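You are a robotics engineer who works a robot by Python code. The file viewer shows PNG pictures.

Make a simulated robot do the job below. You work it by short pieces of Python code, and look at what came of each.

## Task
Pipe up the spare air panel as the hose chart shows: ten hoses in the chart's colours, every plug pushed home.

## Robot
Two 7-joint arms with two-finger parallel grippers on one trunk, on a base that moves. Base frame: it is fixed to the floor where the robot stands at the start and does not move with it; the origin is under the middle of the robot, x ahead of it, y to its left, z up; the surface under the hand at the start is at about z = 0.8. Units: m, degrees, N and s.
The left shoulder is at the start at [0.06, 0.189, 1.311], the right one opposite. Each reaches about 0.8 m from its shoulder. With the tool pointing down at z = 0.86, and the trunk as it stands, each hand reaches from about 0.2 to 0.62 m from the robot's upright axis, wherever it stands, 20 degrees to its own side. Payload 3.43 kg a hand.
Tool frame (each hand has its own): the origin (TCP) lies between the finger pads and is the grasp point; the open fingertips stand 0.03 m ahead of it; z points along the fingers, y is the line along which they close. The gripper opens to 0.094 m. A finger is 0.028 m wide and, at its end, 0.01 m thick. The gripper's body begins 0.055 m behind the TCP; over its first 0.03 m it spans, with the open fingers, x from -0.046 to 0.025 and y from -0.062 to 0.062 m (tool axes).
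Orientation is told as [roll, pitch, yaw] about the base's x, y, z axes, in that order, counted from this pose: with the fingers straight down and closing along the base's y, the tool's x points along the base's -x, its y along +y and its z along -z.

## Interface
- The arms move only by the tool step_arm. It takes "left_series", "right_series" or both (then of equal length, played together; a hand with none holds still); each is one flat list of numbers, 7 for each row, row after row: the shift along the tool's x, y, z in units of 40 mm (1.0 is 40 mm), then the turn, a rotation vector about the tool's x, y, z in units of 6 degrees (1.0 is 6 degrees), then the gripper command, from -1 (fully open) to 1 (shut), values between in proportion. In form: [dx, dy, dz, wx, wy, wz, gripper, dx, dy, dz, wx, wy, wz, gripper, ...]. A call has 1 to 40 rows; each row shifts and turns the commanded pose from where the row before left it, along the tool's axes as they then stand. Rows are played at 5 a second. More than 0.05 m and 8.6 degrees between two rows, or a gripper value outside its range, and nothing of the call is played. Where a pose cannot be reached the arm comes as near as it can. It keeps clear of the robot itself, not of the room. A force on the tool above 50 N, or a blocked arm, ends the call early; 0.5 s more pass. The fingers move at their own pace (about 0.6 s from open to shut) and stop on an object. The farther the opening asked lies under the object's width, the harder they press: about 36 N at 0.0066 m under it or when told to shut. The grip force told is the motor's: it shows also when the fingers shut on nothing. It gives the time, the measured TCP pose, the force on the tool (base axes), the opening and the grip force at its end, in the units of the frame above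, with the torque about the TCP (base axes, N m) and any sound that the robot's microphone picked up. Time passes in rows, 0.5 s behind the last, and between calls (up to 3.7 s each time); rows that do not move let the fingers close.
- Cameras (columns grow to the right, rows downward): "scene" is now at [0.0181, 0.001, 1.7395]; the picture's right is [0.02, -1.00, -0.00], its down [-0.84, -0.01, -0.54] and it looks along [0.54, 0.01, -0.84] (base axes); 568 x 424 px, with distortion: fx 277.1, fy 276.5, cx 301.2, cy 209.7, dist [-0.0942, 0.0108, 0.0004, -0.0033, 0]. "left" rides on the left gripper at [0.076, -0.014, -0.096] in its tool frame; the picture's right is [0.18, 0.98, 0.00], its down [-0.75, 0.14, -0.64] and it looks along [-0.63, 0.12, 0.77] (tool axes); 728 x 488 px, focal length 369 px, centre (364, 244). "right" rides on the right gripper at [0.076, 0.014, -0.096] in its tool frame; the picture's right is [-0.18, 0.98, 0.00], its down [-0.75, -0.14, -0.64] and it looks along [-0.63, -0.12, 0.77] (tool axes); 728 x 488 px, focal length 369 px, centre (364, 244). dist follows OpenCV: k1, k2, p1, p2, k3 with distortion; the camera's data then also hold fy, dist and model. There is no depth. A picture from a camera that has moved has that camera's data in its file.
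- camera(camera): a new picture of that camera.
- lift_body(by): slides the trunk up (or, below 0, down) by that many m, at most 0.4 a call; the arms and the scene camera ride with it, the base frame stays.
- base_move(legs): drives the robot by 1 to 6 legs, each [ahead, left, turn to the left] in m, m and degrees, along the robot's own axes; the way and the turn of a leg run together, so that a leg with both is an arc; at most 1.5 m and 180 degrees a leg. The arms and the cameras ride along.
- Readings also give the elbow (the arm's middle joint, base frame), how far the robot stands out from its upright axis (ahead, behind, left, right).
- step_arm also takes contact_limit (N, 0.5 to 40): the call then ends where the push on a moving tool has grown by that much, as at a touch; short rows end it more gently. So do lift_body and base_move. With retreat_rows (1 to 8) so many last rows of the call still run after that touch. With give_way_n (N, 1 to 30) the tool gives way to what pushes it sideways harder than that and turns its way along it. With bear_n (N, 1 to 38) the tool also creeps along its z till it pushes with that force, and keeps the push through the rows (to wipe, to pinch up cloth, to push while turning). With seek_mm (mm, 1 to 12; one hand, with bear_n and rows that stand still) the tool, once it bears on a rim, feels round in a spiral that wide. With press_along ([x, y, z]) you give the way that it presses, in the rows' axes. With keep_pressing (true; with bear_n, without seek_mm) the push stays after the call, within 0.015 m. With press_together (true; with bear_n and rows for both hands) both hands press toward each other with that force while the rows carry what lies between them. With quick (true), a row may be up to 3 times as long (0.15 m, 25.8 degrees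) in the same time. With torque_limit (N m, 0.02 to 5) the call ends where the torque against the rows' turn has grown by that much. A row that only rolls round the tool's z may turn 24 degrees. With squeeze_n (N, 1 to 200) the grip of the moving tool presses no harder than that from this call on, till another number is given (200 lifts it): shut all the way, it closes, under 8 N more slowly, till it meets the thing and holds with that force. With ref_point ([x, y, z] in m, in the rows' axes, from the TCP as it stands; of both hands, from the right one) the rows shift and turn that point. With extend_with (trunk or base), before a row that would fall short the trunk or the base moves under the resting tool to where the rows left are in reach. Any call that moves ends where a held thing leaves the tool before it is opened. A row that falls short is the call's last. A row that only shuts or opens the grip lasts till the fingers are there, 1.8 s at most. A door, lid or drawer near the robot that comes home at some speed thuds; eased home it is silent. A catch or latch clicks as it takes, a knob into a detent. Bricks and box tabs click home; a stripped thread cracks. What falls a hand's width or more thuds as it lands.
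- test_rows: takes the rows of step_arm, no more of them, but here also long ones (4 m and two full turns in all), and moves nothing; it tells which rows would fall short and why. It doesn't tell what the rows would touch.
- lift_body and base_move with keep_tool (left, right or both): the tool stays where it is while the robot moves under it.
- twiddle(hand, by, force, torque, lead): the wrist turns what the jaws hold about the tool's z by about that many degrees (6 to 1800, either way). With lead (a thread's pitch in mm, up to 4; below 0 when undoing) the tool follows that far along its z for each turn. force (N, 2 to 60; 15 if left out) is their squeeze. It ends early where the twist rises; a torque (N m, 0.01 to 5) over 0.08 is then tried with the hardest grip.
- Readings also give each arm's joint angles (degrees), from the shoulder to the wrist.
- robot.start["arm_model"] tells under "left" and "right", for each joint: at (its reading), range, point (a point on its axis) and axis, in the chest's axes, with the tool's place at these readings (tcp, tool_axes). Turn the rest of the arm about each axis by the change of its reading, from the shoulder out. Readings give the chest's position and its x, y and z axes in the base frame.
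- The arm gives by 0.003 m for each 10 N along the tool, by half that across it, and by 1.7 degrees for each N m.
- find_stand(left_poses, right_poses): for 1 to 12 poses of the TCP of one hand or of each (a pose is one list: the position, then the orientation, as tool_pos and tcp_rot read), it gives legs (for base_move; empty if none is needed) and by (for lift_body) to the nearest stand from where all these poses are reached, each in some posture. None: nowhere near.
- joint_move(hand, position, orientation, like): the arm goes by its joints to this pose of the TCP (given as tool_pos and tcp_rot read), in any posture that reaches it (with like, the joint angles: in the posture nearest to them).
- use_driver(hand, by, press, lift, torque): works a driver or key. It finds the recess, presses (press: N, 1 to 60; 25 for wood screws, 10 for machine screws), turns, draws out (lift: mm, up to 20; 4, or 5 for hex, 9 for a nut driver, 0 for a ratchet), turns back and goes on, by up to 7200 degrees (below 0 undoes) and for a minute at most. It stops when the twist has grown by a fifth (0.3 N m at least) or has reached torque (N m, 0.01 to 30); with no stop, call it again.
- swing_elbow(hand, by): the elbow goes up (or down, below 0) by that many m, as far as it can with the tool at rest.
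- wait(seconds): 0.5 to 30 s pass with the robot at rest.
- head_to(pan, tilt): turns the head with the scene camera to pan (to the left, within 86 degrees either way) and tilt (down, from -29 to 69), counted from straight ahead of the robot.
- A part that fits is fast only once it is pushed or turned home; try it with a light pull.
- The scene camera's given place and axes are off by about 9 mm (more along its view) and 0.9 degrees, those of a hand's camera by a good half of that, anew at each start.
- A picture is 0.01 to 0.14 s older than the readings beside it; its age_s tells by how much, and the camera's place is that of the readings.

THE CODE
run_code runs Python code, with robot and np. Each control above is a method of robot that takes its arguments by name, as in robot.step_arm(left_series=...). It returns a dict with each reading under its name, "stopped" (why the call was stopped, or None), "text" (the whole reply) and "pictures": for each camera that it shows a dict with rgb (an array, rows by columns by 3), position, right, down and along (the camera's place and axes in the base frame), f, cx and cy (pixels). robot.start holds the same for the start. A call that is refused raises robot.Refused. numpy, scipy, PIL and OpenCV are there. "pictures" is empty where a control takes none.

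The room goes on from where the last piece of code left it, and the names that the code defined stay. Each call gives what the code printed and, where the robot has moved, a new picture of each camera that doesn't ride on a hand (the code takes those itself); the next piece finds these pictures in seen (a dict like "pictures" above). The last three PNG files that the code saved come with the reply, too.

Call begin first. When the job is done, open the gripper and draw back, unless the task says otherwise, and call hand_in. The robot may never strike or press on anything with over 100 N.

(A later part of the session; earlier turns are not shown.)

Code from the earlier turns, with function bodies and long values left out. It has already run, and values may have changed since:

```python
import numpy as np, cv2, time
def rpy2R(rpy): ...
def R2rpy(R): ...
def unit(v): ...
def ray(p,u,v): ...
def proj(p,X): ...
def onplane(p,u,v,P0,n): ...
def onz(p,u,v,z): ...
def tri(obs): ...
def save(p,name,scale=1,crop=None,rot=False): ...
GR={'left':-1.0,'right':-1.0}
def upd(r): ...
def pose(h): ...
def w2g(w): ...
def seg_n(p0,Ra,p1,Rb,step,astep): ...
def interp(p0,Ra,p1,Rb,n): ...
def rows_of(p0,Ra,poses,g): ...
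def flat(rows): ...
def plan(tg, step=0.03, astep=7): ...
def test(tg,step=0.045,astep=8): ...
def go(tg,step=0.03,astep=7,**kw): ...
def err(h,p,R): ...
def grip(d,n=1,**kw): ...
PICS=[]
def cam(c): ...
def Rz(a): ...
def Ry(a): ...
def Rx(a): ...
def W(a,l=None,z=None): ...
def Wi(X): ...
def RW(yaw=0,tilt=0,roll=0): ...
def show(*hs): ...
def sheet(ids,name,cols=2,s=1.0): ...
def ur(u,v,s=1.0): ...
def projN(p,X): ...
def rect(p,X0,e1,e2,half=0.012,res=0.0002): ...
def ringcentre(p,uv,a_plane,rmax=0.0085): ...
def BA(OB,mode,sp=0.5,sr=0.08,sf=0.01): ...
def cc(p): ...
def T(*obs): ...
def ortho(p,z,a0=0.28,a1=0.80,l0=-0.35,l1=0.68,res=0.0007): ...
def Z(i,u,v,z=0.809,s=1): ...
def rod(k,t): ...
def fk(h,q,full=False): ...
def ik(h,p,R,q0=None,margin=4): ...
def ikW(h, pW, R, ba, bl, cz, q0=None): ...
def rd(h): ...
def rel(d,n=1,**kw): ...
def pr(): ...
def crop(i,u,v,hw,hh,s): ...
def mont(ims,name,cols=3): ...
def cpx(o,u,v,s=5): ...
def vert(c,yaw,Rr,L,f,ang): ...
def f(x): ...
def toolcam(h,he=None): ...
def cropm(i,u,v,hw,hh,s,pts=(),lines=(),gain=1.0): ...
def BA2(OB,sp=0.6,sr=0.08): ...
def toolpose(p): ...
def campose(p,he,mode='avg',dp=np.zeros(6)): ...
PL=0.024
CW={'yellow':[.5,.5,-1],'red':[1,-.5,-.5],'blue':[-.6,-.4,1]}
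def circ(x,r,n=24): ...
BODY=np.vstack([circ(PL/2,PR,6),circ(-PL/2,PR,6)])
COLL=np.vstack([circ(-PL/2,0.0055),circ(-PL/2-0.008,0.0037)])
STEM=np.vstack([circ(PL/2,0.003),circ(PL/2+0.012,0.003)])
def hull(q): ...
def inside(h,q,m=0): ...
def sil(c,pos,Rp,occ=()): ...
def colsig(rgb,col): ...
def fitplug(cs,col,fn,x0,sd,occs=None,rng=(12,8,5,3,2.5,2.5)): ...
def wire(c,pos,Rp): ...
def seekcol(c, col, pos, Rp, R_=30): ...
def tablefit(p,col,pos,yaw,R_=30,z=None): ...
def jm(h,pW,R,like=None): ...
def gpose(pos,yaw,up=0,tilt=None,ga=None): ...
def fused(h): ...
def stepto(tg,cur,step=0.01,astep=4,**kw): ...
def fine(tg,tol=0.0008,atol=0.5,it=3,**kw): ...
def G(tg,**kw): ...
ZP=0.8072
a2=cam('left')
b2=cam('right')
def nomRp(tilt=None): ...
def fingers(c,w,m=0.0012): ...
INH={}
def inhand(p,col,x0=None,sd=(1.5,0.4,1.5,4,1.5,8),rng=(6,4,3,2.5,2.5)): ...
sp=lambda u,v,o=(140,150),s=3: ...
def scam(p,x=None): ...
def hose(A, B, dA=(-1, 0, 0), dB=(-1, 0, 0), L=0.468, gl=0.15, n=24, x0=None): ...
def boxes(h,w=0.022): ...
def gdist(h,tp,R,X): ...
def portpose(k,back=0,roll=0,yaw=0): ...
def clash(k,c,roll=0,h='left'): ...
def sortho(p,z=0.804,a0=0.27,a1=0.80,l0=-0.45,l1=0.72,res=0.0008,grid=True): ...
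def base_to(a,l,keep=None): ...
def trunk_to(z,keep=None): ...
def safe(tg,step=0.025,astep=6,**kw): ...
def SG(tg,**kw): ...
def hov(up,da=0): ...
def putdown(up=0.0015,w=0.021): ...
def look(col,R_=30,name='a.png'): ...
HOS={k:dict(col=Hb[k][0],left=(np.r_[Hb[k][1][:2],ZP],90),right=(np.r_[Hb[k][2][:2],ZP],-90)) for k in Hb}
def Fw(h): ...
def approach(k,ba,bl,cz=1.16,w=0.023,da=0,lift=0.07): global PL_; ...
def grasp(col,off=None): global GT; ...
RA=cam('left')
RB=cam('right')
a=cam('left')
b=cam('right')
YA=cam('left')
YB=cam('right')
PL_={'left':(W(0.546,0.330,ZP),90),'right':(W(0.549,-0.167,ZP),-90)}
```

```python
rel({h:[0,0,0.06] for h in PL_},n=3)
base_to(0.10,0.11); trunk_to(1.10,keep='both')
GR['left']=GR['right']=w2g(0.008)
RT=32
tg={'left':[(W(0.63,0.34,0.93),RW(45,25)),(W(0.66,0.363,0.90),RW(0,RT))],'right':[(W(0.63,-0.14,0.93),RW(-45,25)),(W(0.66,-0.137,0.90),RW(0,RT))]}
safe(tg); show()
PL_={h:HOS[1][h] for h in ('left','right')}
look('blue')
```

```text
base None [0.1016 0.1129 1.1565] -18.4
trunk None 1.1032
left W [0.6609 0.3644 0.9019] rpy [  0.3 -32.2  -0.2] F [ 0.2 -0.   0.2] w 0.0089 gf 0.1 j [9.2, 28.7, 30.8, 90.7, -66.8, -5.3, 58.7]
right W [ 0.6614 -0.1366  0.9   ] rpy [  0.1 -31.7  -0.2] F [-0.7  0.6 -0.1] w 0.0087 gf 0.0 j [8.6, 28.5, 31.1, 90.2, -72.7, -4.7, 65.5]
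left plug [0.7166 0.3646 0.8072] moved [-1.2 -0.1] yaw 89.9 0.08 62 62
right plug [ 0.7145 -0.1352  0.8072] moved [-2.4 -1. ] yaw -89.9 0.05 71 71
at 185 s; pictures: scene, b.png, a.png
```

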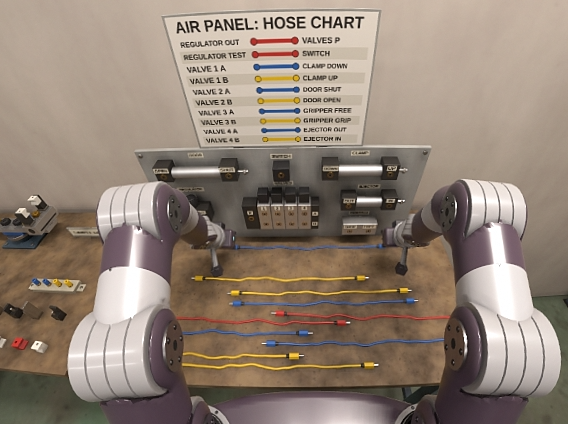

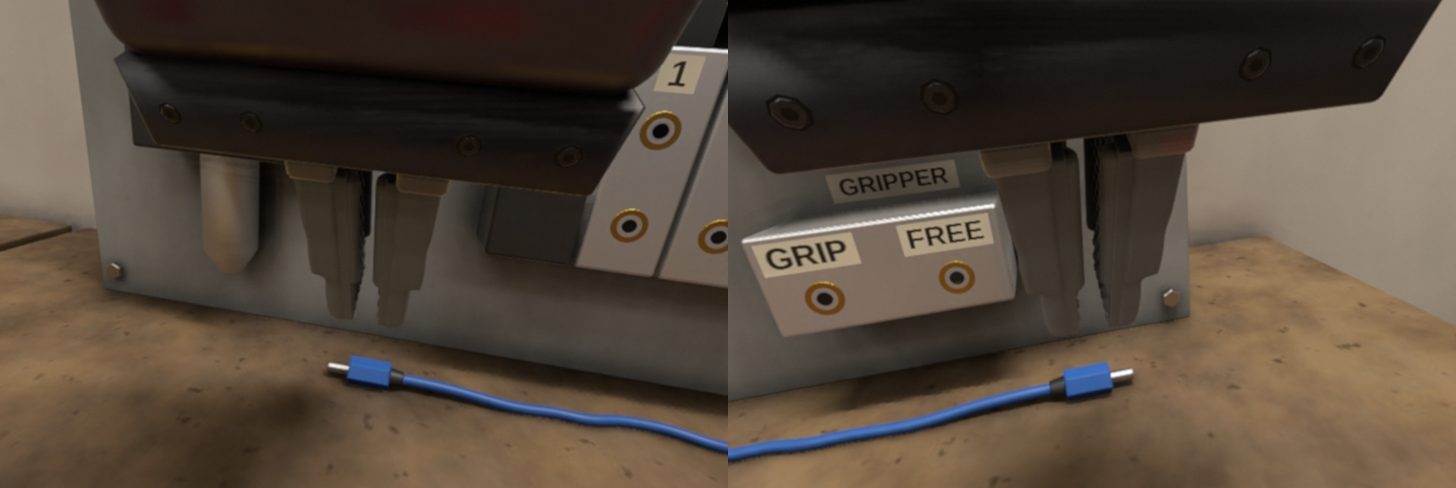

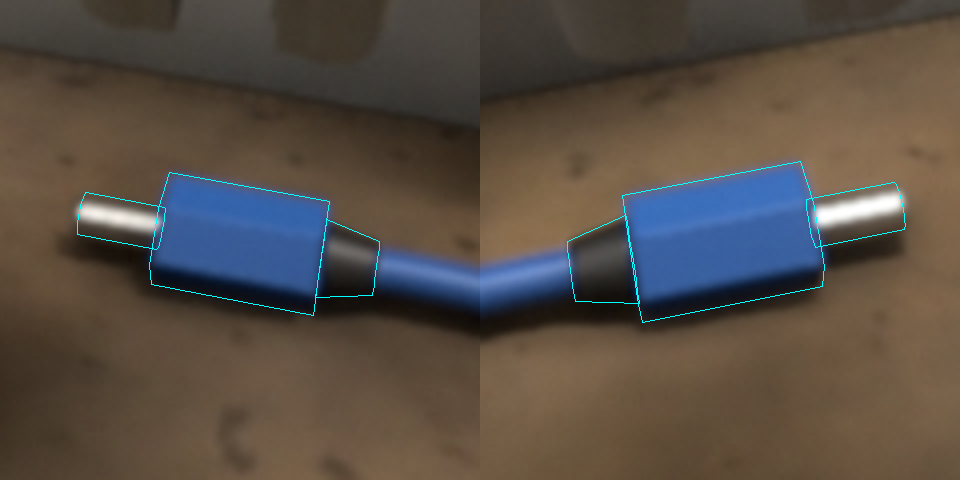

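```python
pl,prr=PICS[-2],PICS[-1]
print('plate',Z(pl['id'],200,303,0.8005),Z(prr['id'],900-728,370,0.8005),Z(prr['id'],1188-728,317,0.8005))
for n,(p,u,v) in dict(grip_r=(prr,1014-728,296),grip_top=(prr,996-728,208),valveP=(pl,486,250)).items(): print(n,Wi(onplane(cc(p),*ur(u,v),W(0.7275,0,0),W(1,0,0))))
L_={'left':0.363,'right':-0.137}
def rk(a,z,dl=0): return {h:(W(a,L_[h]+dl,z),RW(0,RT)) for h in L_}
print(test({h:[rk(0.70,0.856)[h],rk(0.73,0.853)[h],rk(0.73,0.836)[h],rk(0.64,0.836,-0.03)[h]] for h in L_}))
SG(rk(0.70,0.856),step=0.01); print(fine(rk(0.70,0.856))); show()
SG(rk(0.729,0.852),step=0.005,contact_limit=3); show()
SG(rk(0.730,0.837),step=0.004,contact_limit=3); show()
a=cam('left');b=cam('right'); sheet([a['id'],b['id']],'b.png')
```

```text
plate [0.7723 0.5064 0.8005] [ 0.7675 -0.0217  0.8005] [ 0.7672 -0.2132  0.8005]
grip_r [ 0.7275 -0.105   0.8566]
grip_top [ 0.7275 -0.1047  0.9027]
valveP [0.7275 0.3112 0.8882]
every row is in reach
{'left': (array([ 0.5,  0.2, -0.3]), array([-0.2, -0.2,  0. ])), 'right': (array([-0.5, -0. ,  0.1]), array([ 0.3, -0.1,  0.1]))}
left W [0.699  0.3622 0.8565] rpy [  0.2 -31.8  -0.1] F [-0.4  0.3 -1.4] w 0.0089 gf 0.0 j [8.0, 43.2, 23.5, 83.2, -67.4, -4.4, 60.4]
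right W [ 0.7007 -0.1365  0.8554] rpy [ -0.3 -31.8   0.1] F [ 0.6  0.6 -0.2] w 0.0087 gf 0.0 j [7.9, 42.1, 26.5, 80.9, -72.4, -4.1, 65.6]
left W [0.7293 0.3637 0.8533] rpy [  0.3 -32.4  -0.1] F [ 0.  -0.1 -0.3] w 0.0089 gf 0.0 j [7.6, 60.8, -4.6, 92.1, -82.6, -3.9, 76.0]
right W [ 0.7287 -0.1371  0.8539] rpy [  0.3 -32.3  -0.3] F [ 0.4 -0.1  0. ] w 0.0087 gf 0.0 j [7.7, 59.6, -2.5, 91.0, -85.1, -4.3, 78.8]
left W [0.7307 0.3607 0.8362] rpy [ -0.4 -31.8   0.1] F [-0.3 -0.1 -0.1] w 0.0089 gf 0.0 j [7.6, 61.7, -1.1, 88.4, -78.8, -4.4, 72.5]
right W [ 0.7308 -0.1377  0.835 ] rpy [ -0.3 -31.9   0.2] F [0.2 0.2 0.1] w 0.0087 gf 0.0 j [7.5, 60.4, 2.0, 86.3, -81.2, -3.8, 74.8]
at 192 s; pictures: scene, b.png
```

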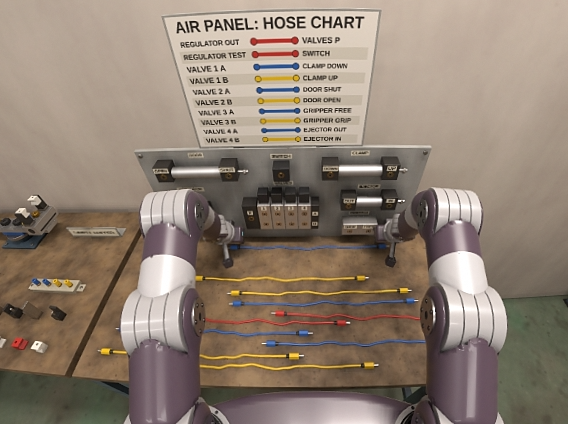

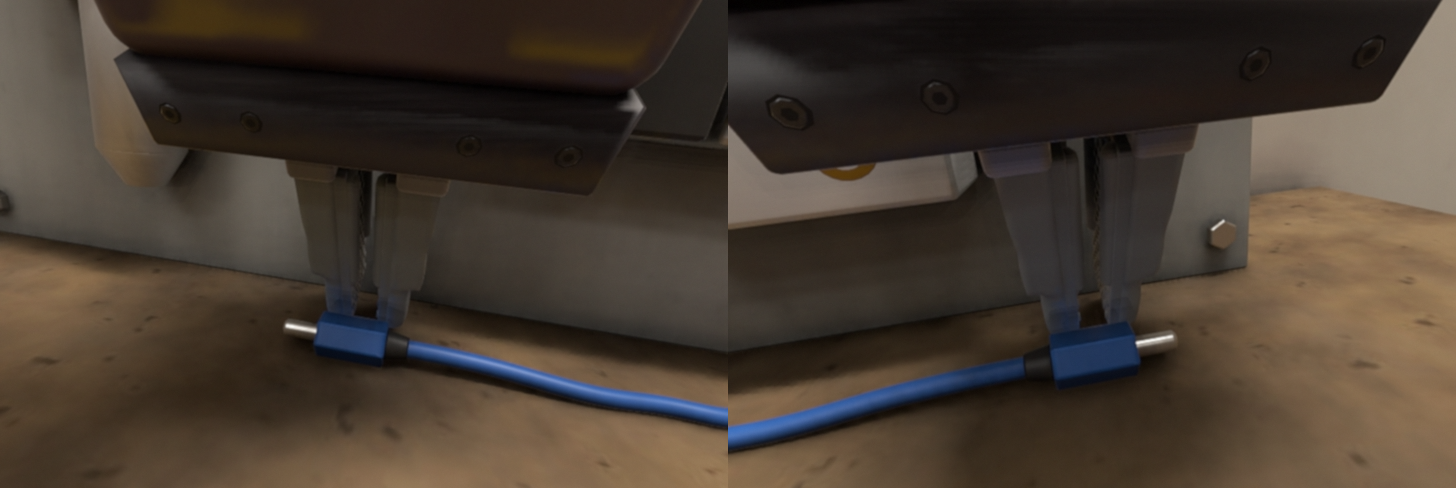

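```python
SG(rk(0.705,0.8365,0),step=0.005,contact_limit=4)
a=cam('left');b=cam('right')
SG(rk(0.668,0.8365,0),step=0.005,contact_limit=4); show()
a2=cam('left');b2=cam('right'); sheet([a['id'],b['id'],a2['id'],b2['id']],'b.png')
```

```text
STOPPED: stopped in row 6 (left hand): the force on the tool changed by as much as was asked; the commanded pose now lies on the row's line, as far along as the tool got
left W [0.7127 0.3641 0.8362] rpy [  0.2 -31.9  -0.2] F [0.3 0.2 0.7] w 0.0089 gf 0.2 j [8.0, 49.3, 20.4, 80.3, -65.6, -4.5, 58.7]
right W [ 0.7136 -0.1369  0.8379] rpy [ -0.3 -31.9   0.2] F [-0.3 -0.5  0.2] w 0.0087 gf 0.0 j [7.7, 48.4, 22.0, 79.0, -72.0, -4.1, 65.3]
Traceback (most recent call last):
  File "code43", line 2, in <module>
    SG(rk(0.705,0.8365,0),step=0.005,contact_limit=4)
    ~~^^^^^^^^^^^^^^^^^^^^^^^^^^^^^^^^^^^^^^^^^^^^^^^
RuntimeError: stopped
at 194 s; pictures: scene
```

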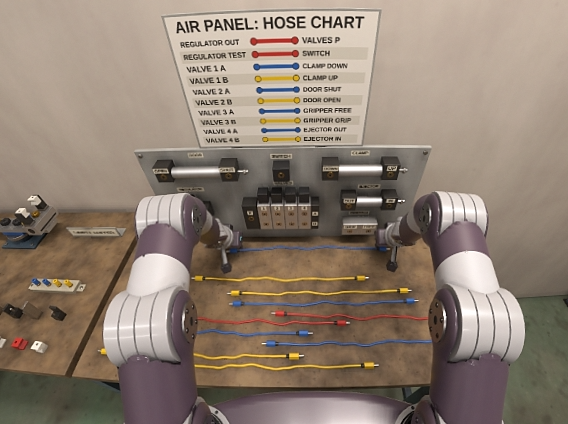

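```python
a=cam('left');b=cam('right'); sheet([a['id'],b['id']],'b.png')
```

```text
at 194 s; pictures: b.png
```

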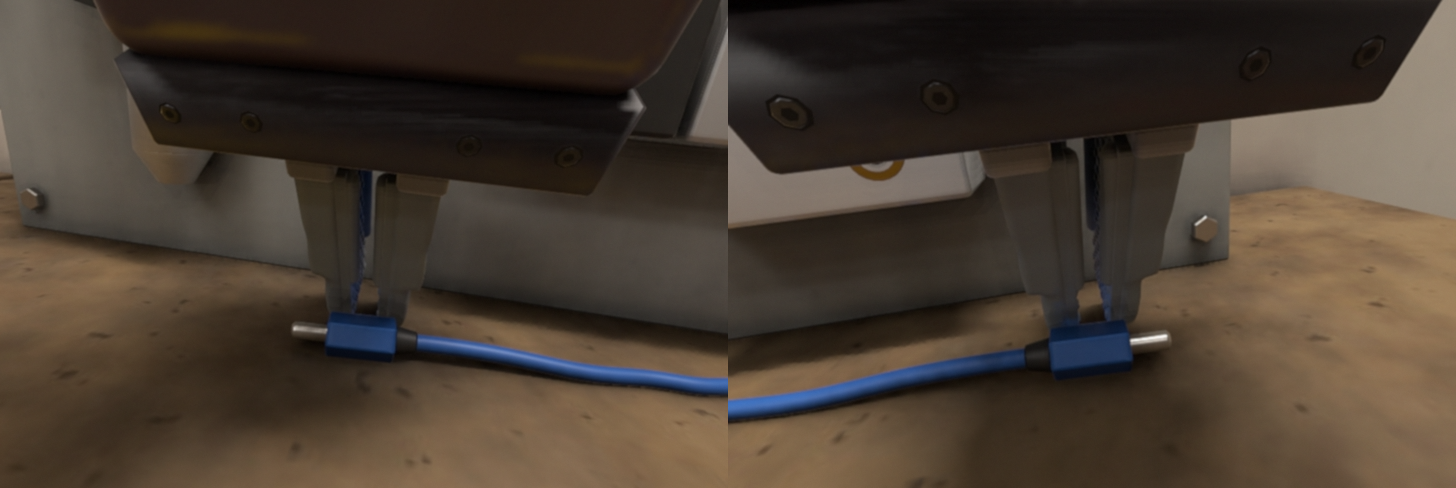

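```python
L_={'left':0.356,'right':-0.131}
G(rk(0.69,0.8375),step=0.004,contact_limit=6); show()
a=cam('left');b=cam('right')
L_={'left':0.352,'right':-0.127}
G(rk(0.668,0.8375),step=0.004,contact_limit=6); show()
a2=cam('left');b2=cam('right'); sheet([a['id'],b['id'],a2['id'],b2['id']],'b.png')
```

```text
left W [0.6897 0.3555 0.8389] rpy [  0.2 -32.1   0.4] F [ 1.2 -0.5  1.5] w 0.0089 gf 0.1 j [7.2, 36.5, 41.3, 72.4, -58.0, -4.0, 52.2]
right W [ 0.6881 -0.1315  0.8382] rpy [  0.4 -31.9  -0. ] F [ 0.7 -0.5  1.5] w 0.0087 gf 0.1 j [7.7, 36.7, 40.8, 72.6, -65.8, -4.7, 59.4]
left W [0.667  0.3512 0.8389] rpy [ -0.5 -32.3   0.3] F [1.6 0.3 3.1] w 0.0088 gf 0.0 j [7.4, 28.3, 53.2, 69.4, -54.8, -5.2, 48.7]
right W [ 0.6686 -0.1273  0.8368] rpy [  0.  -32.3  -0.1] F [ 1.9 -0.6  5.6] w 0.0087 gf 0.0 j [7.3, 27.3, 55.7, 66.9, -61.7, -4.4, 55.5]
at 197 s; pictures: scene, b.png
```

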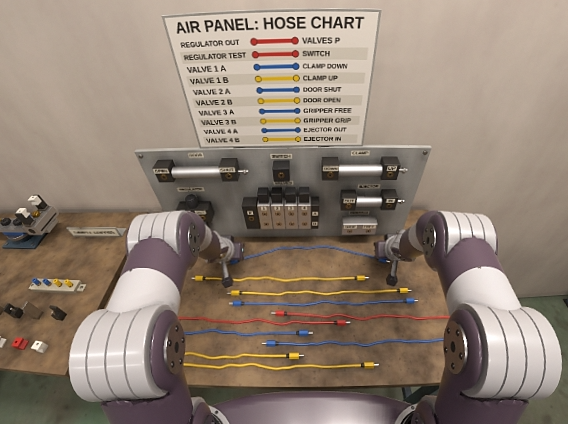

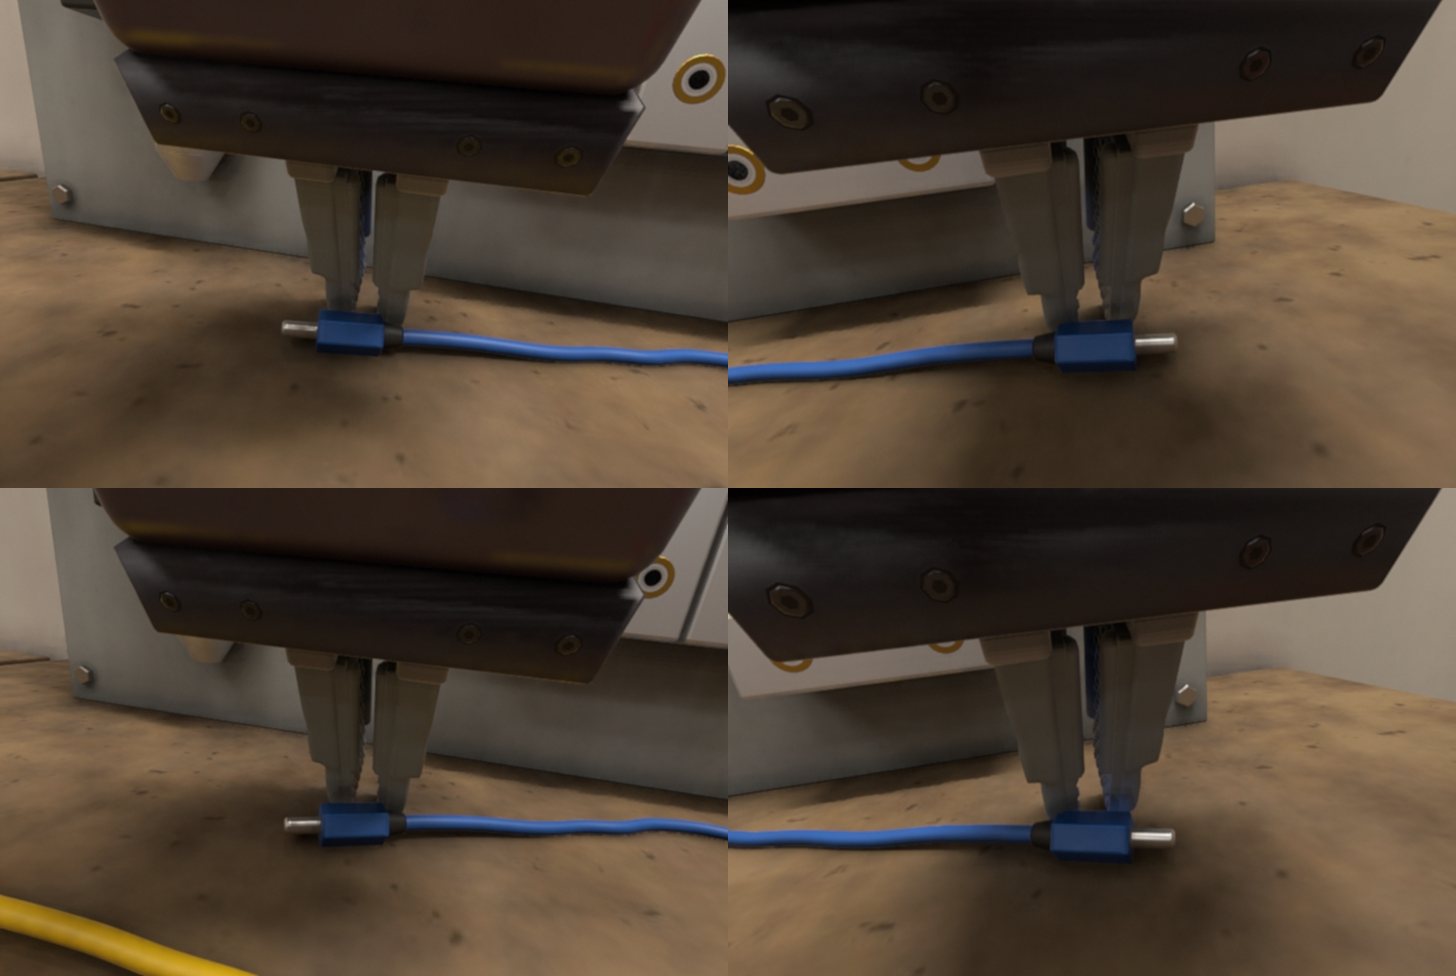

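```python
rel({h:[0.006,0,0.012] for h in L_},n=3); rel({h:[-0.03,0,0.05] for h in L_},n=4); show()
PL_={'left':(W(0.655,0.357,ZP),100),'right':(W(0.654,-0.130,ZP),-100)}
look('blue'); HOS[1].update(PL_)
rel({h:[-0.04,0,0.06] for h in L_},n=4); show()
```

```text
left W [0.6441 0.35   0.9002] rpy [ -0.5 -32.2   0.3] F [ 0.  -0.1  0.8] w 0.0089 gf 0.1 j [7.7, 21.5, 41.0, 88.2, -58.2, -5.2, 51.8]
right W [ 0.6449 -0.1279  0.897 ] rpy [  0.  -32.1  -0.2] F [ 0.1  0.1 -0.8] w 0.0087 gf 0.0 j [7.8, 19.8, 44.6, 85.7, -63.8, -4.5, 57.3]
left plug [0.6576 0.3525 0.8072] moved [ 2.6 -4.5] yaw 111.6 0.22 59 97
right plug [ 0.6608 -0.1237  0.8072] moved [6.8 6.3] yaw -111.2 0.12 96 110
left W [0.6024 0.3514 0.9577] rpy [ -0.5 -32.2   0.3] F [ 0.4 -0.3  0.9] w 0.0089 gf 0.0 j [8.8, 15.2, 27.0, 108.3, -63.2, -5.6, 55.9]
right W [ 0.6038 -0.1283  0.9595] rpy [ -0.  -32.2   0.1] F [0.  0.9 0. ] w 0.0087 gf 0.1 j [8.9, 14.3, 28.4, 107.3, -68.4, -5.0, 60.9]
at 201 s; pictures: scene, b.png, a.png
```

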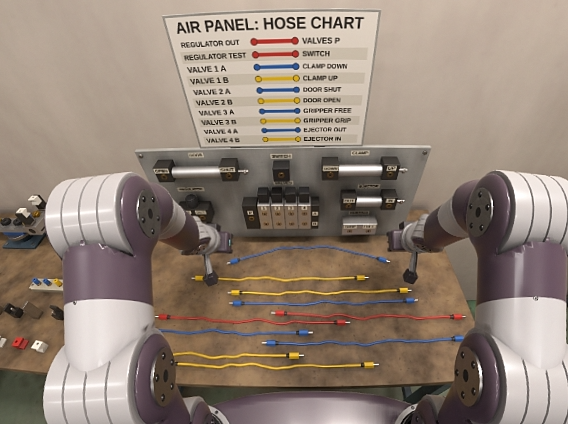

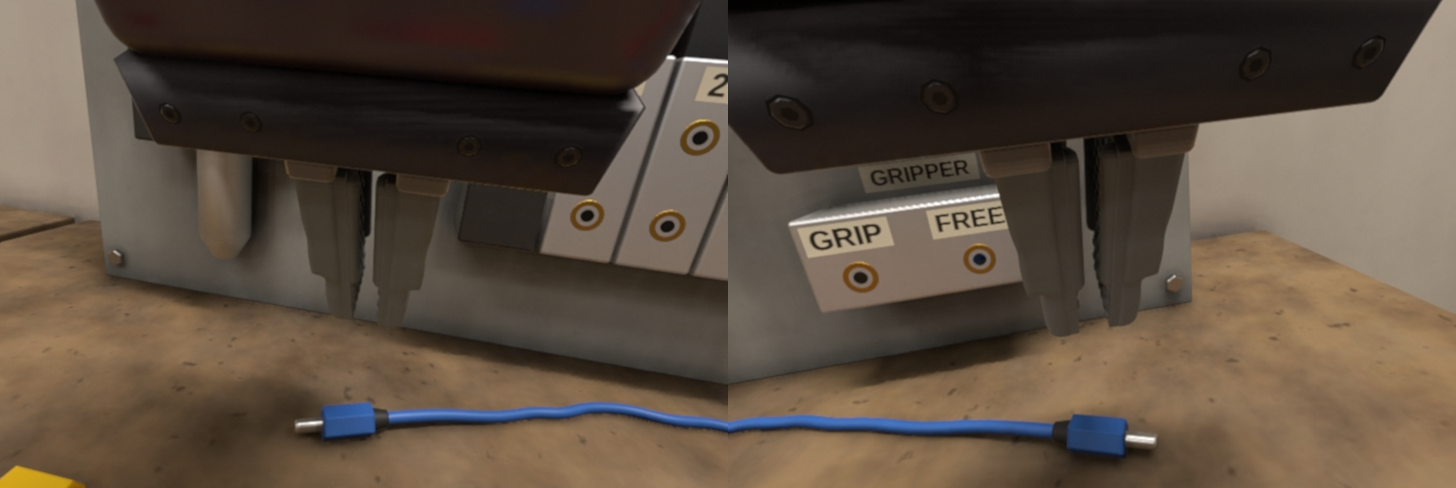

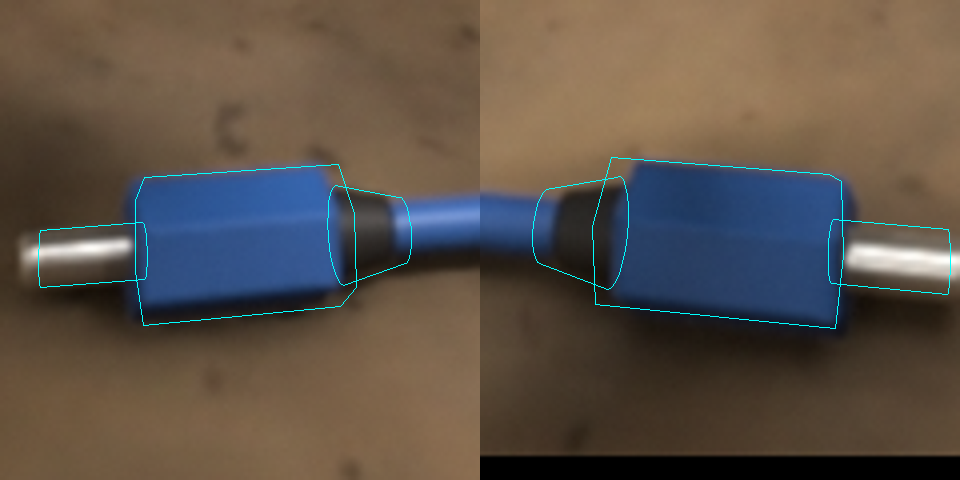

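```python
trunk_to(1.16); GR['left']=GR['right']=w2g(0.032)
tg={'left':[(W(0.59,0.345,0.98),RW(30,20)),(W(0.60,0.34,0.93),RW(90,25))],'right':[(W(0.59,-0.12,0.98),RW(-30,20)),(W(0.60,-0.11,0.93),RW(-90,25))]}
safe(tg); show()
base_to(0.135,0.11,keep='both')
PL_={'left':(HOS[1]['left'][0],90),'right':(HOS[1]['right'][0],-90)}
SG(hov(0.035,-0.01),step=0.01,contact_limit=4); show()
PL_={h:HOS[1][h] for h in PL_}; look('blue')
```

```text
trunk None 1.1573
left W [0.6005 0.3378 0.9291] rpy [  0.3 -25.3  90.1] F [0.5 0.5 0.1] w 0.0319 gf 0.0 j [-6.6, 41.8, 19.9, 84.4, -37.7, 43.7, 126.6]
right W [ 0.6002 -0.1098  0.9302] rpy [ -0.1 -24.9 -90. ] F [-0.8  0.4 -0.1] w 0.0318 gf 0.1 j [-6.9, 44.7, 13.4, 88.6, -37.8, 43.1, 127.4]
base None [0.138  0.1134 1.1656] -18.3
left W [0.6478 0.3378 0.869 ] rpy [  0.3 -25.3  90. ] F [ 0.5 -0.6 -0.7] w 0.0319 gf 0.1 j [-6.5, 52.5, 21.1, 76.6, -40.7, 40.4, 130.4]
right W [ 0.6502 -0.1094  0.8689] rpy [ -0.2 -25.  -89.9] F [0.5 0.9 0.1] w 0.0318 gf 0.0 j [-6.7, 55.4, 15.3, 79.9, -40.6, 40.1, 130.7]
left plug [0.6578 0.3535 0.8072] moved [0.2 1. ] yaw 112.0 0.2 86 98
right plug [ 0.6593 -0.1245  0.8072] moved [-1.6 -0.8] yaw -112.1 0.26 104 115
at 211 s; pictures: scene, b.png, a.png
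```

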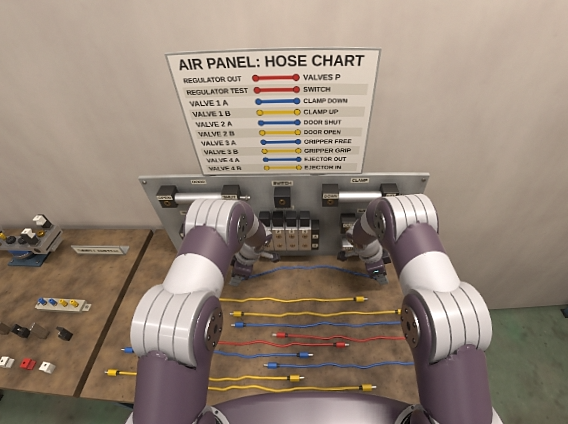

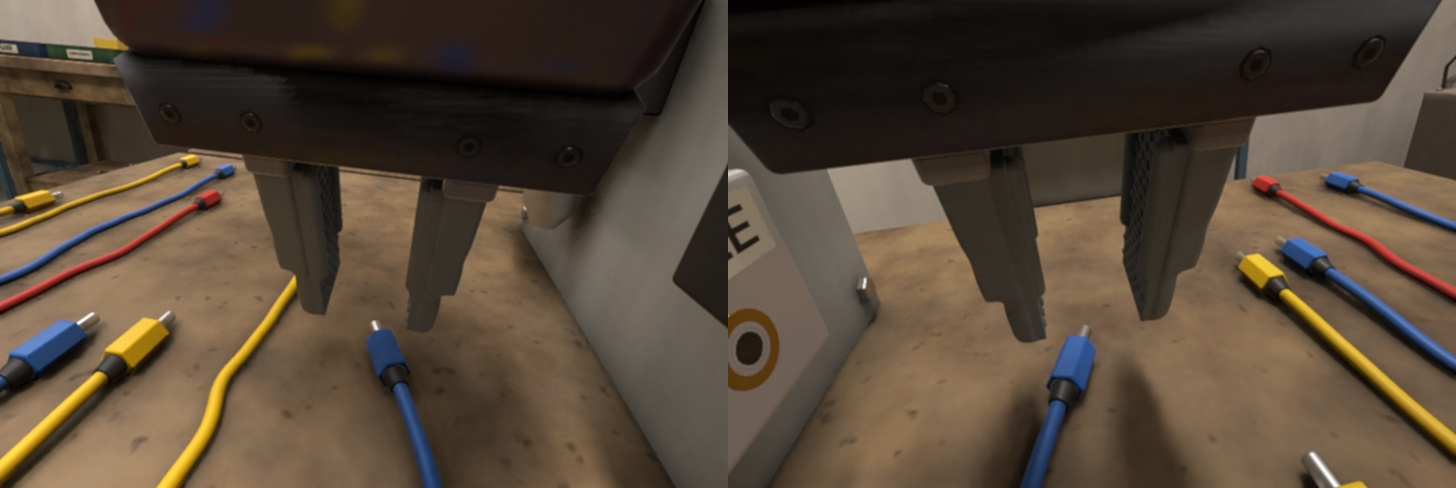

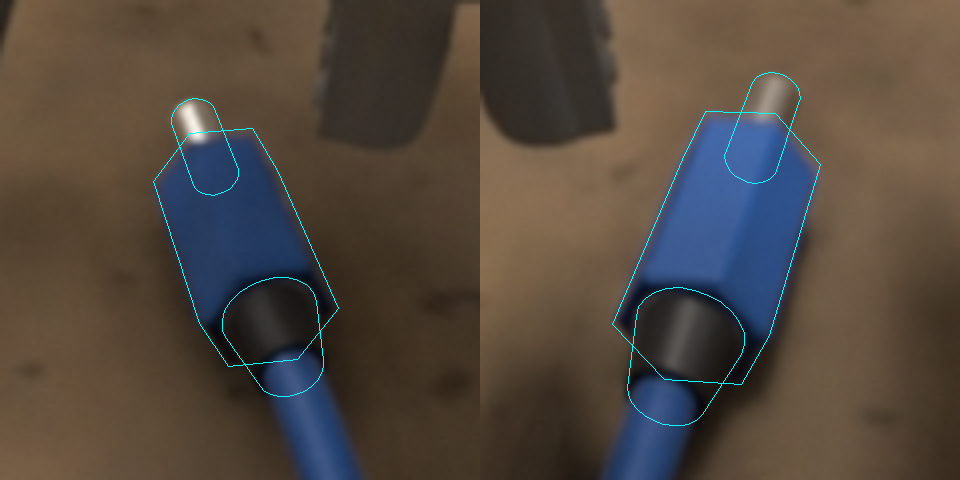

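```python
GA=0.008
PL_={'left':(PL_['left'][0],94),'right':(PL_['right'][0],-94)}
grasp('blue',off={'left':0.001,'right':0.001})
rel({h:[-0.01,0,0.025] for h in PL_},n=3); show()
PL_={'left':(W(0.626,0.325,ZP),90),'right':(W(0.626,-0.171,ZP),-90)}
SG(hov(0.025),step=0.01,contact_limit=4); show()
putdown(); look('blue'); HOS[1].update(PL_); GA=0.015
```

```text
{'left': (array([ 0.3,  0.8, -0.2]), array([-0.2,  0.3, -0.2])), 'right': (array([-0.6, -0.9, -0.2]), array([ 0. , -0.3,  0.2]))}
{'left': (array([-0.2,  0.5, -0.2]), array([-0.4, -0. ,  0.2])), 'right': (array([-0.6, -0. , -0.7]), array([0. , 0.1, 0. ]))}
left touch [0.6592 0.346  0.8332] [-0.9  0.8  2.8]
right touch [ 0.6614 -0.1172  0.8329] [ 1.4 -0.7  3. ]
left w 0.0145 by grasp [  7.3   1.3 -26.6]
right w 0.0147 by grasp [  7.4  -1.1 -25.7]
left W [0.6493 0.3444 0.8581] rpy [  0.1 -25.4  93.9] F [-0.3  0.4 -0.2] w 0.0145 gf 35.8 j [-5.6, 55.0, 21.0, 73.7, -39.4, 41.8, 131.9]
right W [ 0.6512 -0.1174  0.8588] rpy [  0.2 -25.  -93.8] F [-0.5 -0.3 -1. ] w 0.0147 gf 36.2 j [-5.6, 57.3, 15.7, 77.5, -39.7, 40.8, 132.6]
left W [0.6269 0.3181 0.8597] rpy [  0.2 -24.9  90.3] F [ 0.7 -3.4 -0.1] w 0.0145 gf 35.6 j [-9.2, 50.4, 24.5, 78.9, -41.8, 38.5, 135.3]
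right W [ 0.6264 -0.1623  0.8577] rpy [ -0.1 -24.8 -90. ] F [ 0.7  3.1 -0.1] w 0.0147 gf 36.2 j [0.0, 51.6, 20.4, 83.9, -48.6, 34.1, 133.5]
{'left': (array([-0.6, -0.1,  0.6]), array([-0. ,  0.2, -0.2])), 'right': (array([-1.1, -0.9,  0.4]), array([0.3, 0.3, 0.1]))}
left W [0.6279 0.3188 0.8381] rpy [ -0.1 -24.9  89.8] F [-0.  -3.7 -0.9] w 0.0145 gf 36.0 j [-9.3, 53.5, 25.5, 76.4, -43.8, 37.1, 137.4]
right W [ 0.6246 -0.1625  0.8355] rpy [  0.1 -24.9 -89.7] F [ 0.4  3.7 -0.3] w 0.0147 gf 36.0 j [0.0, 54.5, 22.0, 81.5, -51.4, 32.6, 136.4]
left plug [0.6266 0.3269 0.8072] moved [0.6 1.9] yaw 90.6 0.25 92 100
right plug [ 0.6247 -0.1689  0.8072] moved [-1.3  2.1] yaw -90.9 0.25 110 125
at 231 s; pictures: scene, b.png, a.png
```

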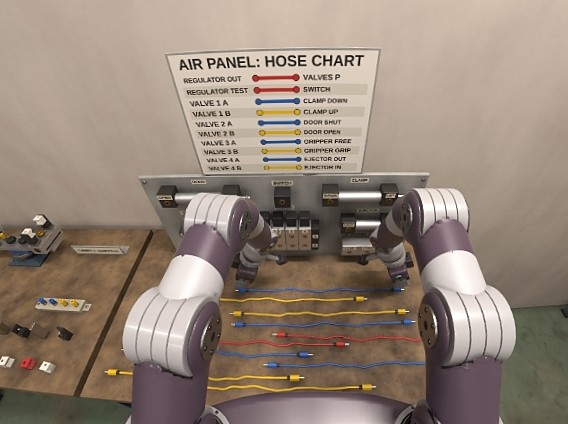

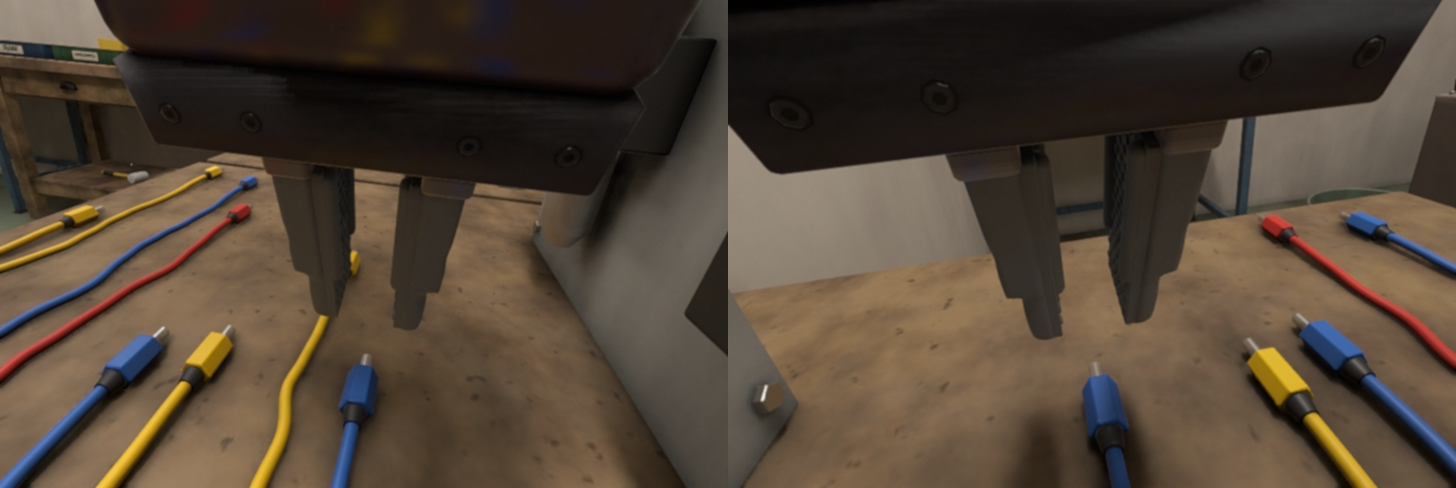

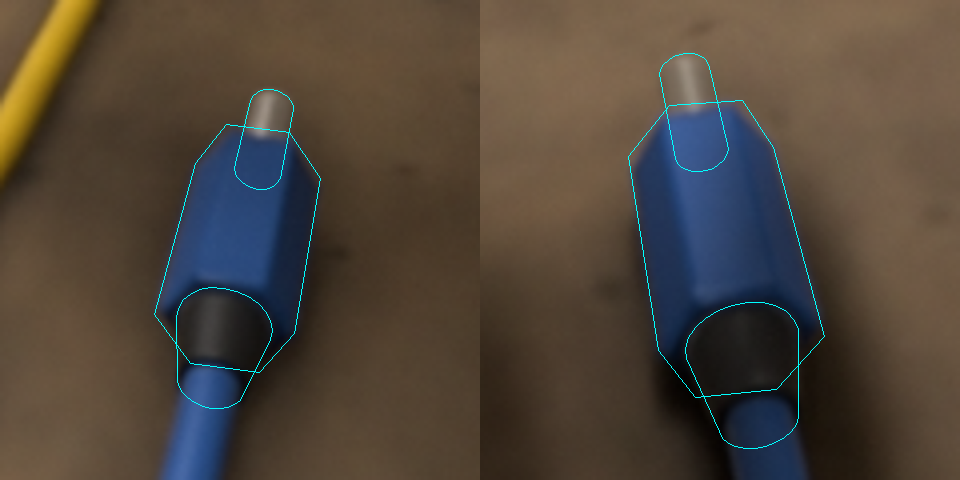

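```python
libC=r'''
HOSE2=np.vstack([circ(-PL/2-0.008,0.003),circ(-PL/2-0.022,0.003)])
def layers(c,pos,Rp):
    # far to near; list of 2D convex polygons
    pj=lambda P:projN(c,pos+P@Rp.T); o=Rp.T@(c['position']-pos); out=[]
    def hp(M): h=hull(pj(M)); return h.points[h.vertices]
    out.append(hp(STEM)); B=pj(BODY)
    for k in range(6):
        t=np.radians(60*k+30); n=np.array([0,np.cos(t),np.sin(t)])
        out.append(B[[k,(k+1)%6,6+(k+1)%6,6+k]] if n@o>0.007 else None)
    out.append(B[6:]); out.append(hp(COLL)); out.append(hp(HOSE2))
    return out
def masks(polys,box,S=4,sig=0.9):
    x0,y0,x1,y1=box; Wd,Ht=x1-x0,y1-y0; M=[]; cov=np.zeros((Ht,Wd),np.float32)
    yy,xx=np.mgrid[y0:y1,x0:x1].astype(np.float32)
    for P in polys[::-1]:
        if P is None: M.append(np.zeros((Ht,Wd),np.float32)); continue
        E=np.roll(P,-1,0)-P; L=np.linalg.norm(E,axis=1); ok=L>1e-6; n=np.stack([E[ok,1],-E[ok,0]],1)/L[ok,None]; Q=P[ok]
        if ((P.mean(0)-Q)*n).sum()>0: n=-n
        d=(xx[...,None]*n[:,0].astype(np.float32)+yy[...,None]*n[:,1].astype(np.float32)-(Q*n).sum(1).astype(np.float32)).max(-1)
        M.append(np.clip(0.5-d,0,1))
    M=M[::-1]; out=[None]*len(M)
    for k in (9,8):
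        out[k]=M[k]*(1-cov); cov=cov+out[k]
    s=sum(M[1:8]); body=np.minimum(s,1)
    for k in range(1,8): out[k]=M[k]/np.maximum(s,1)*(1-cov)
    cov=cov+body*(1-cov); out[0]=M[0]*(1-cov); cov=cov+out[0]; out.append(1-cov)
    return [cv2.GaussianBlur(m.astype(np.float32),(0,0),sig) for m in out]
def plugfn(x):
    N=nomRp(); return N@(np.array(x[:3])/1000),N@Rz(x[4])@Ry(-x[3])@Rx(x[5])
def inhand2(ps,col,x0=None,sd=(1.5,0.3,3,8,1.5,8),starts=None,verbose=True):
    ps=ps if isinstance(ps,list) else [ps]; p=ps[0]; h=p['cam']; c=toolcam(h); rgb=np.mean([q['rgb'].astype(np.float32) for q in ps],0)
    flatg=p['w']<0.0137
    if x0 is None: x0=np.array([GA*1000,0,-26.2,0,0,30 if flatg else 0.])
    x0=np.array(x0,float); sd=np.array(sd,float)
    q=projN(c,plugfn(x0)[0]); box=(int(q[0])-34,int(q[1])-62,int(q[0])+34,int(q[1])+46); x0b,y0b,x1b,y1b=box
    im=rgb[y0b:y1b,x0b:x1b]; ch=im@np.array(CW[col],np.float32); lum=im.mean(-1)
    yy,xx=np.mgrid[y0b:y1b,x0b:x1b]; pts=np.stack([xx.ravel(),yy.ravel()],1); U=(xx-q[0])/30; V=(yy-q[1])/30
    F=fingers(c,p['w']); near=F[2:] if h=='left' else F[:2]
    care=np.ones(ch.shape,bool)
    for o in near: care&=~inside(o,pts,1.5).reshape(ch.shape)
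    def setup(x):
        pos,Rp=plugfn(x); pj=lambda P:projN(c,pos+P@Rp.T)
        roi=inside(hull(pj(np.vstack([BODY,COLL]))),pts,7).reshape(ch.shape)&care
        roi&=~inside(hull(pj(np.vstack([circ(-PL/2-0.016,0.0045),circ(-PL/2-0.04,0.008)]))),pts,0).reshape(ch.shape)
        ins=(inside(hull(pj(BODY)),pts,-2)|inside(hull(pj(COLL)),pts,-2)).reshape(ch.shape)&roi
        return roi,ins
    def res(x,roi,ins,sig):
        M=masks(layers(c,*plugfn(x)),box,sig=sig); out=[]
        for img,m in ((ch,roi),(lum,ins)):
            A=np.stack([a[m]*b for a in M for b in (1,U[m],V[m])],1); y=img[m] if sig<1.2 else cv2.GaussianBlur(img,(0,0),np.sqrt(sig**2-0.9**2))[m]
            k=np.linalg.solve(A.T@A+np.diag(np.tile([1e-3,0.5,0.3],len(M))),A.T@y); r=(A@k-y)/sc
            out.append(np.sign(r)*np.sqrt(2*(np.sqrt(1+r*r)-1))*0.35)
        return np.concatenate(out+[(x-x0)/sd])
    sc=max(2.0,0.04*np.percentile(ch[care],97))
    best=None; step=np.array([0.1,0.05,0.05,0.2,0.2,0.5])
    def solve(x,sig,it):
        roi,ins=setup(x); r=res(x,roi,ins,sig); lam=1e-3
        for _ in range(it):
            J=np.stack([(res(x+step*np.eye(6)[k],roi,ins,sig)-r)/step[k] for k in range(6)],1); H_=J.T@J; d=-np.linalg.solve(H_,J.T@r); okk=False
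            for s in (2.0,1.0,0.4):
                r2=res(x+s*d,roi,ins,sig)
                if r2@r2<r@r: x=x+s*d; r=r2; okk=True; break
            if not okk or np.all(abs(d)<step*0.3): break
        return x,(r@r)/len(r),np.sqrt(np.diag(np.linalg.inv(H_)))
    if starts is None: starts=[(0,0)] if not flatg else [(0,0),(-2.5,5),(2.5,-5),(-3,0)]
    for du,dp in starts:
        x=x0+[0,0,du,dp,0,0]
        x,_,_=solve(x,2.2,6); x,_,_=solve(x,1.0,6); x,cst,s=solve(x,1.0,5)
        if best is None or cst<best[1]: best=(x,cst,s)
    x,cst,s=best; pos,Rp=plugfn(x); INH[h]=(pos,Rp,x); tip=nomRp().T@(pos+Rp[:,0]*0.024)*1000
    if verbose: print(h,p['id'],'w',p['w'],'f,l,u,pitch,yaw,roll',x.round(1),'tip',tip.round(1),'cost %.3f'%cst,'sd',s.round(1))
    qq=np.array([727,487])-projN(c,pos); L=[np.vstack([P,P[:1]]) for P in layers(c,pos,Rp) if P is not None]
    return cropm(p['id'],qq[0],qq[1],45,50,4,lines=L,gain=1.4)
'''
open('libC.py','w').write(libC); exec(libC)
held=[p['id'] for p in PICS if p['cam']!='scene' and 0.012<p['w']<0.016]; print(held)
ims=[];t0=time.time()
for i in held[2:8]: ims.append(inhand2(PICS[i],'blue'))
for p,col in ((RA,'red'),(RB,'red'),(YA,'yellow'),(YB,'yellow')): ims.append(inhand2(p,col))
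print(time.time()-t0); mont(ims,'a.png',4)
```

```text
[88, 89, 90, 91, 92, 93, 94, 95, 98, 99, 100, 101, 102, 103, 104, 105, 106, 107, 136, 137, 138, 139, 140, 141, 142, 143, 144, 145, 146, 147, 148, 149, 180, 181, 182, 183, 184, 185, 186, 187, 188, 189, 190, 191, 242, 243, 244, 245, 246, 247, 248, 249, 250, 251]
left 90 w 0.0147 f,l,u,pitch,yaw,roll [ 17.9   0.4 -28.5  -0.1  -0.4   0. ] tip [ 41.9   0.2 -28.6] cost 0.258 sd [0.6 0.1 0.3 0.2 0.1 0.5]
right 91 w 0.0145 f,l,u,pitch,yaw,roll [ 20.2  -0.3 -29.4   1.7   0.3   2.8] tip [ 44.2  -0.2 -28.6] cost 0.266 sd [0.4 0.1 0.3 0.2 0.1 0.3]
left 92 w 0.0147 f,l,u,pitch,yaw,roll [ 20.9   1.2 -30.3   0.6   1.3   0.5] tip [ 44.9   1.7 -30.1] cost 0.336 sd [0.5 0.1 0.3 0.3 0.2 0.5]
right 93 w 0.0145 f,l,u,pitch,yaw,roll [ 20.7  -0.5 -29.6   1.7  -0.4   4.9] tip [ 44.7  -0.7 -28.9] cost 0.410 sd [0.3 0.  0.2 0.2 0.1 0.3]
left 94 w 0.0147 f,l,u,pitch,yaw,roll [ 23.6   1.6 -32.5  -1.7   1.4   0.6] tip [ 47.6   2.1 -33.2] cost 0.414 sd [0.5 0.1 0.3 0.1 0.1 0.5]
right 95 w 0.0128 f,l,u,pitch,yaw,roll [ 14.5  -0.2 -25.  -13.5  -3.7  16.6] tip [ 37.8  -1.7 -30.6] cost 0.197 sd [0.5 0.1 0.3 0.2 0.1 0.3]
left 138 w 0.0147 f,l,u,pitch,yaw,roll [ 18.6   1.5 -29.6   1.8   1.9   0. ] tip [ 42.6   2.3 -28.9] cost 0.218 sd [0.5 0.1 0.3 0.3 0.2 0.5]
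right 139 w 0.0146 f,l,u,pitch,yaw,roll [ 23.5  -0.8 -31.4   2.6  -0.8   1.8] tip [ 47.4  -1.1 -30.4] cost 0.172 sd [0.5 0.1 0.3 0.2 0.1 0.4]
left 182 w 0.0144 f,l,u,pitch,yaw,roll [ 16.6   1.9 -27.4  -1.3   5.3   4.9] tip [ 40.5   4.2 -27.9] cost 0.145 sd [0.7 0.1 0.4 0.3 0.2 0.9]
right 183 w 0.0146 f,l,u,pitch,yaw,roll [ 20.9  -0.8 -30.    3.1  -2.2   1.3] tip [ 44.9  -1.8 -28.7] cost 0.182 sd [0.5 0.1 0.3 0.2 0.1 0.5]
15.024425268173218
at 231 s; pictures: a.png
```

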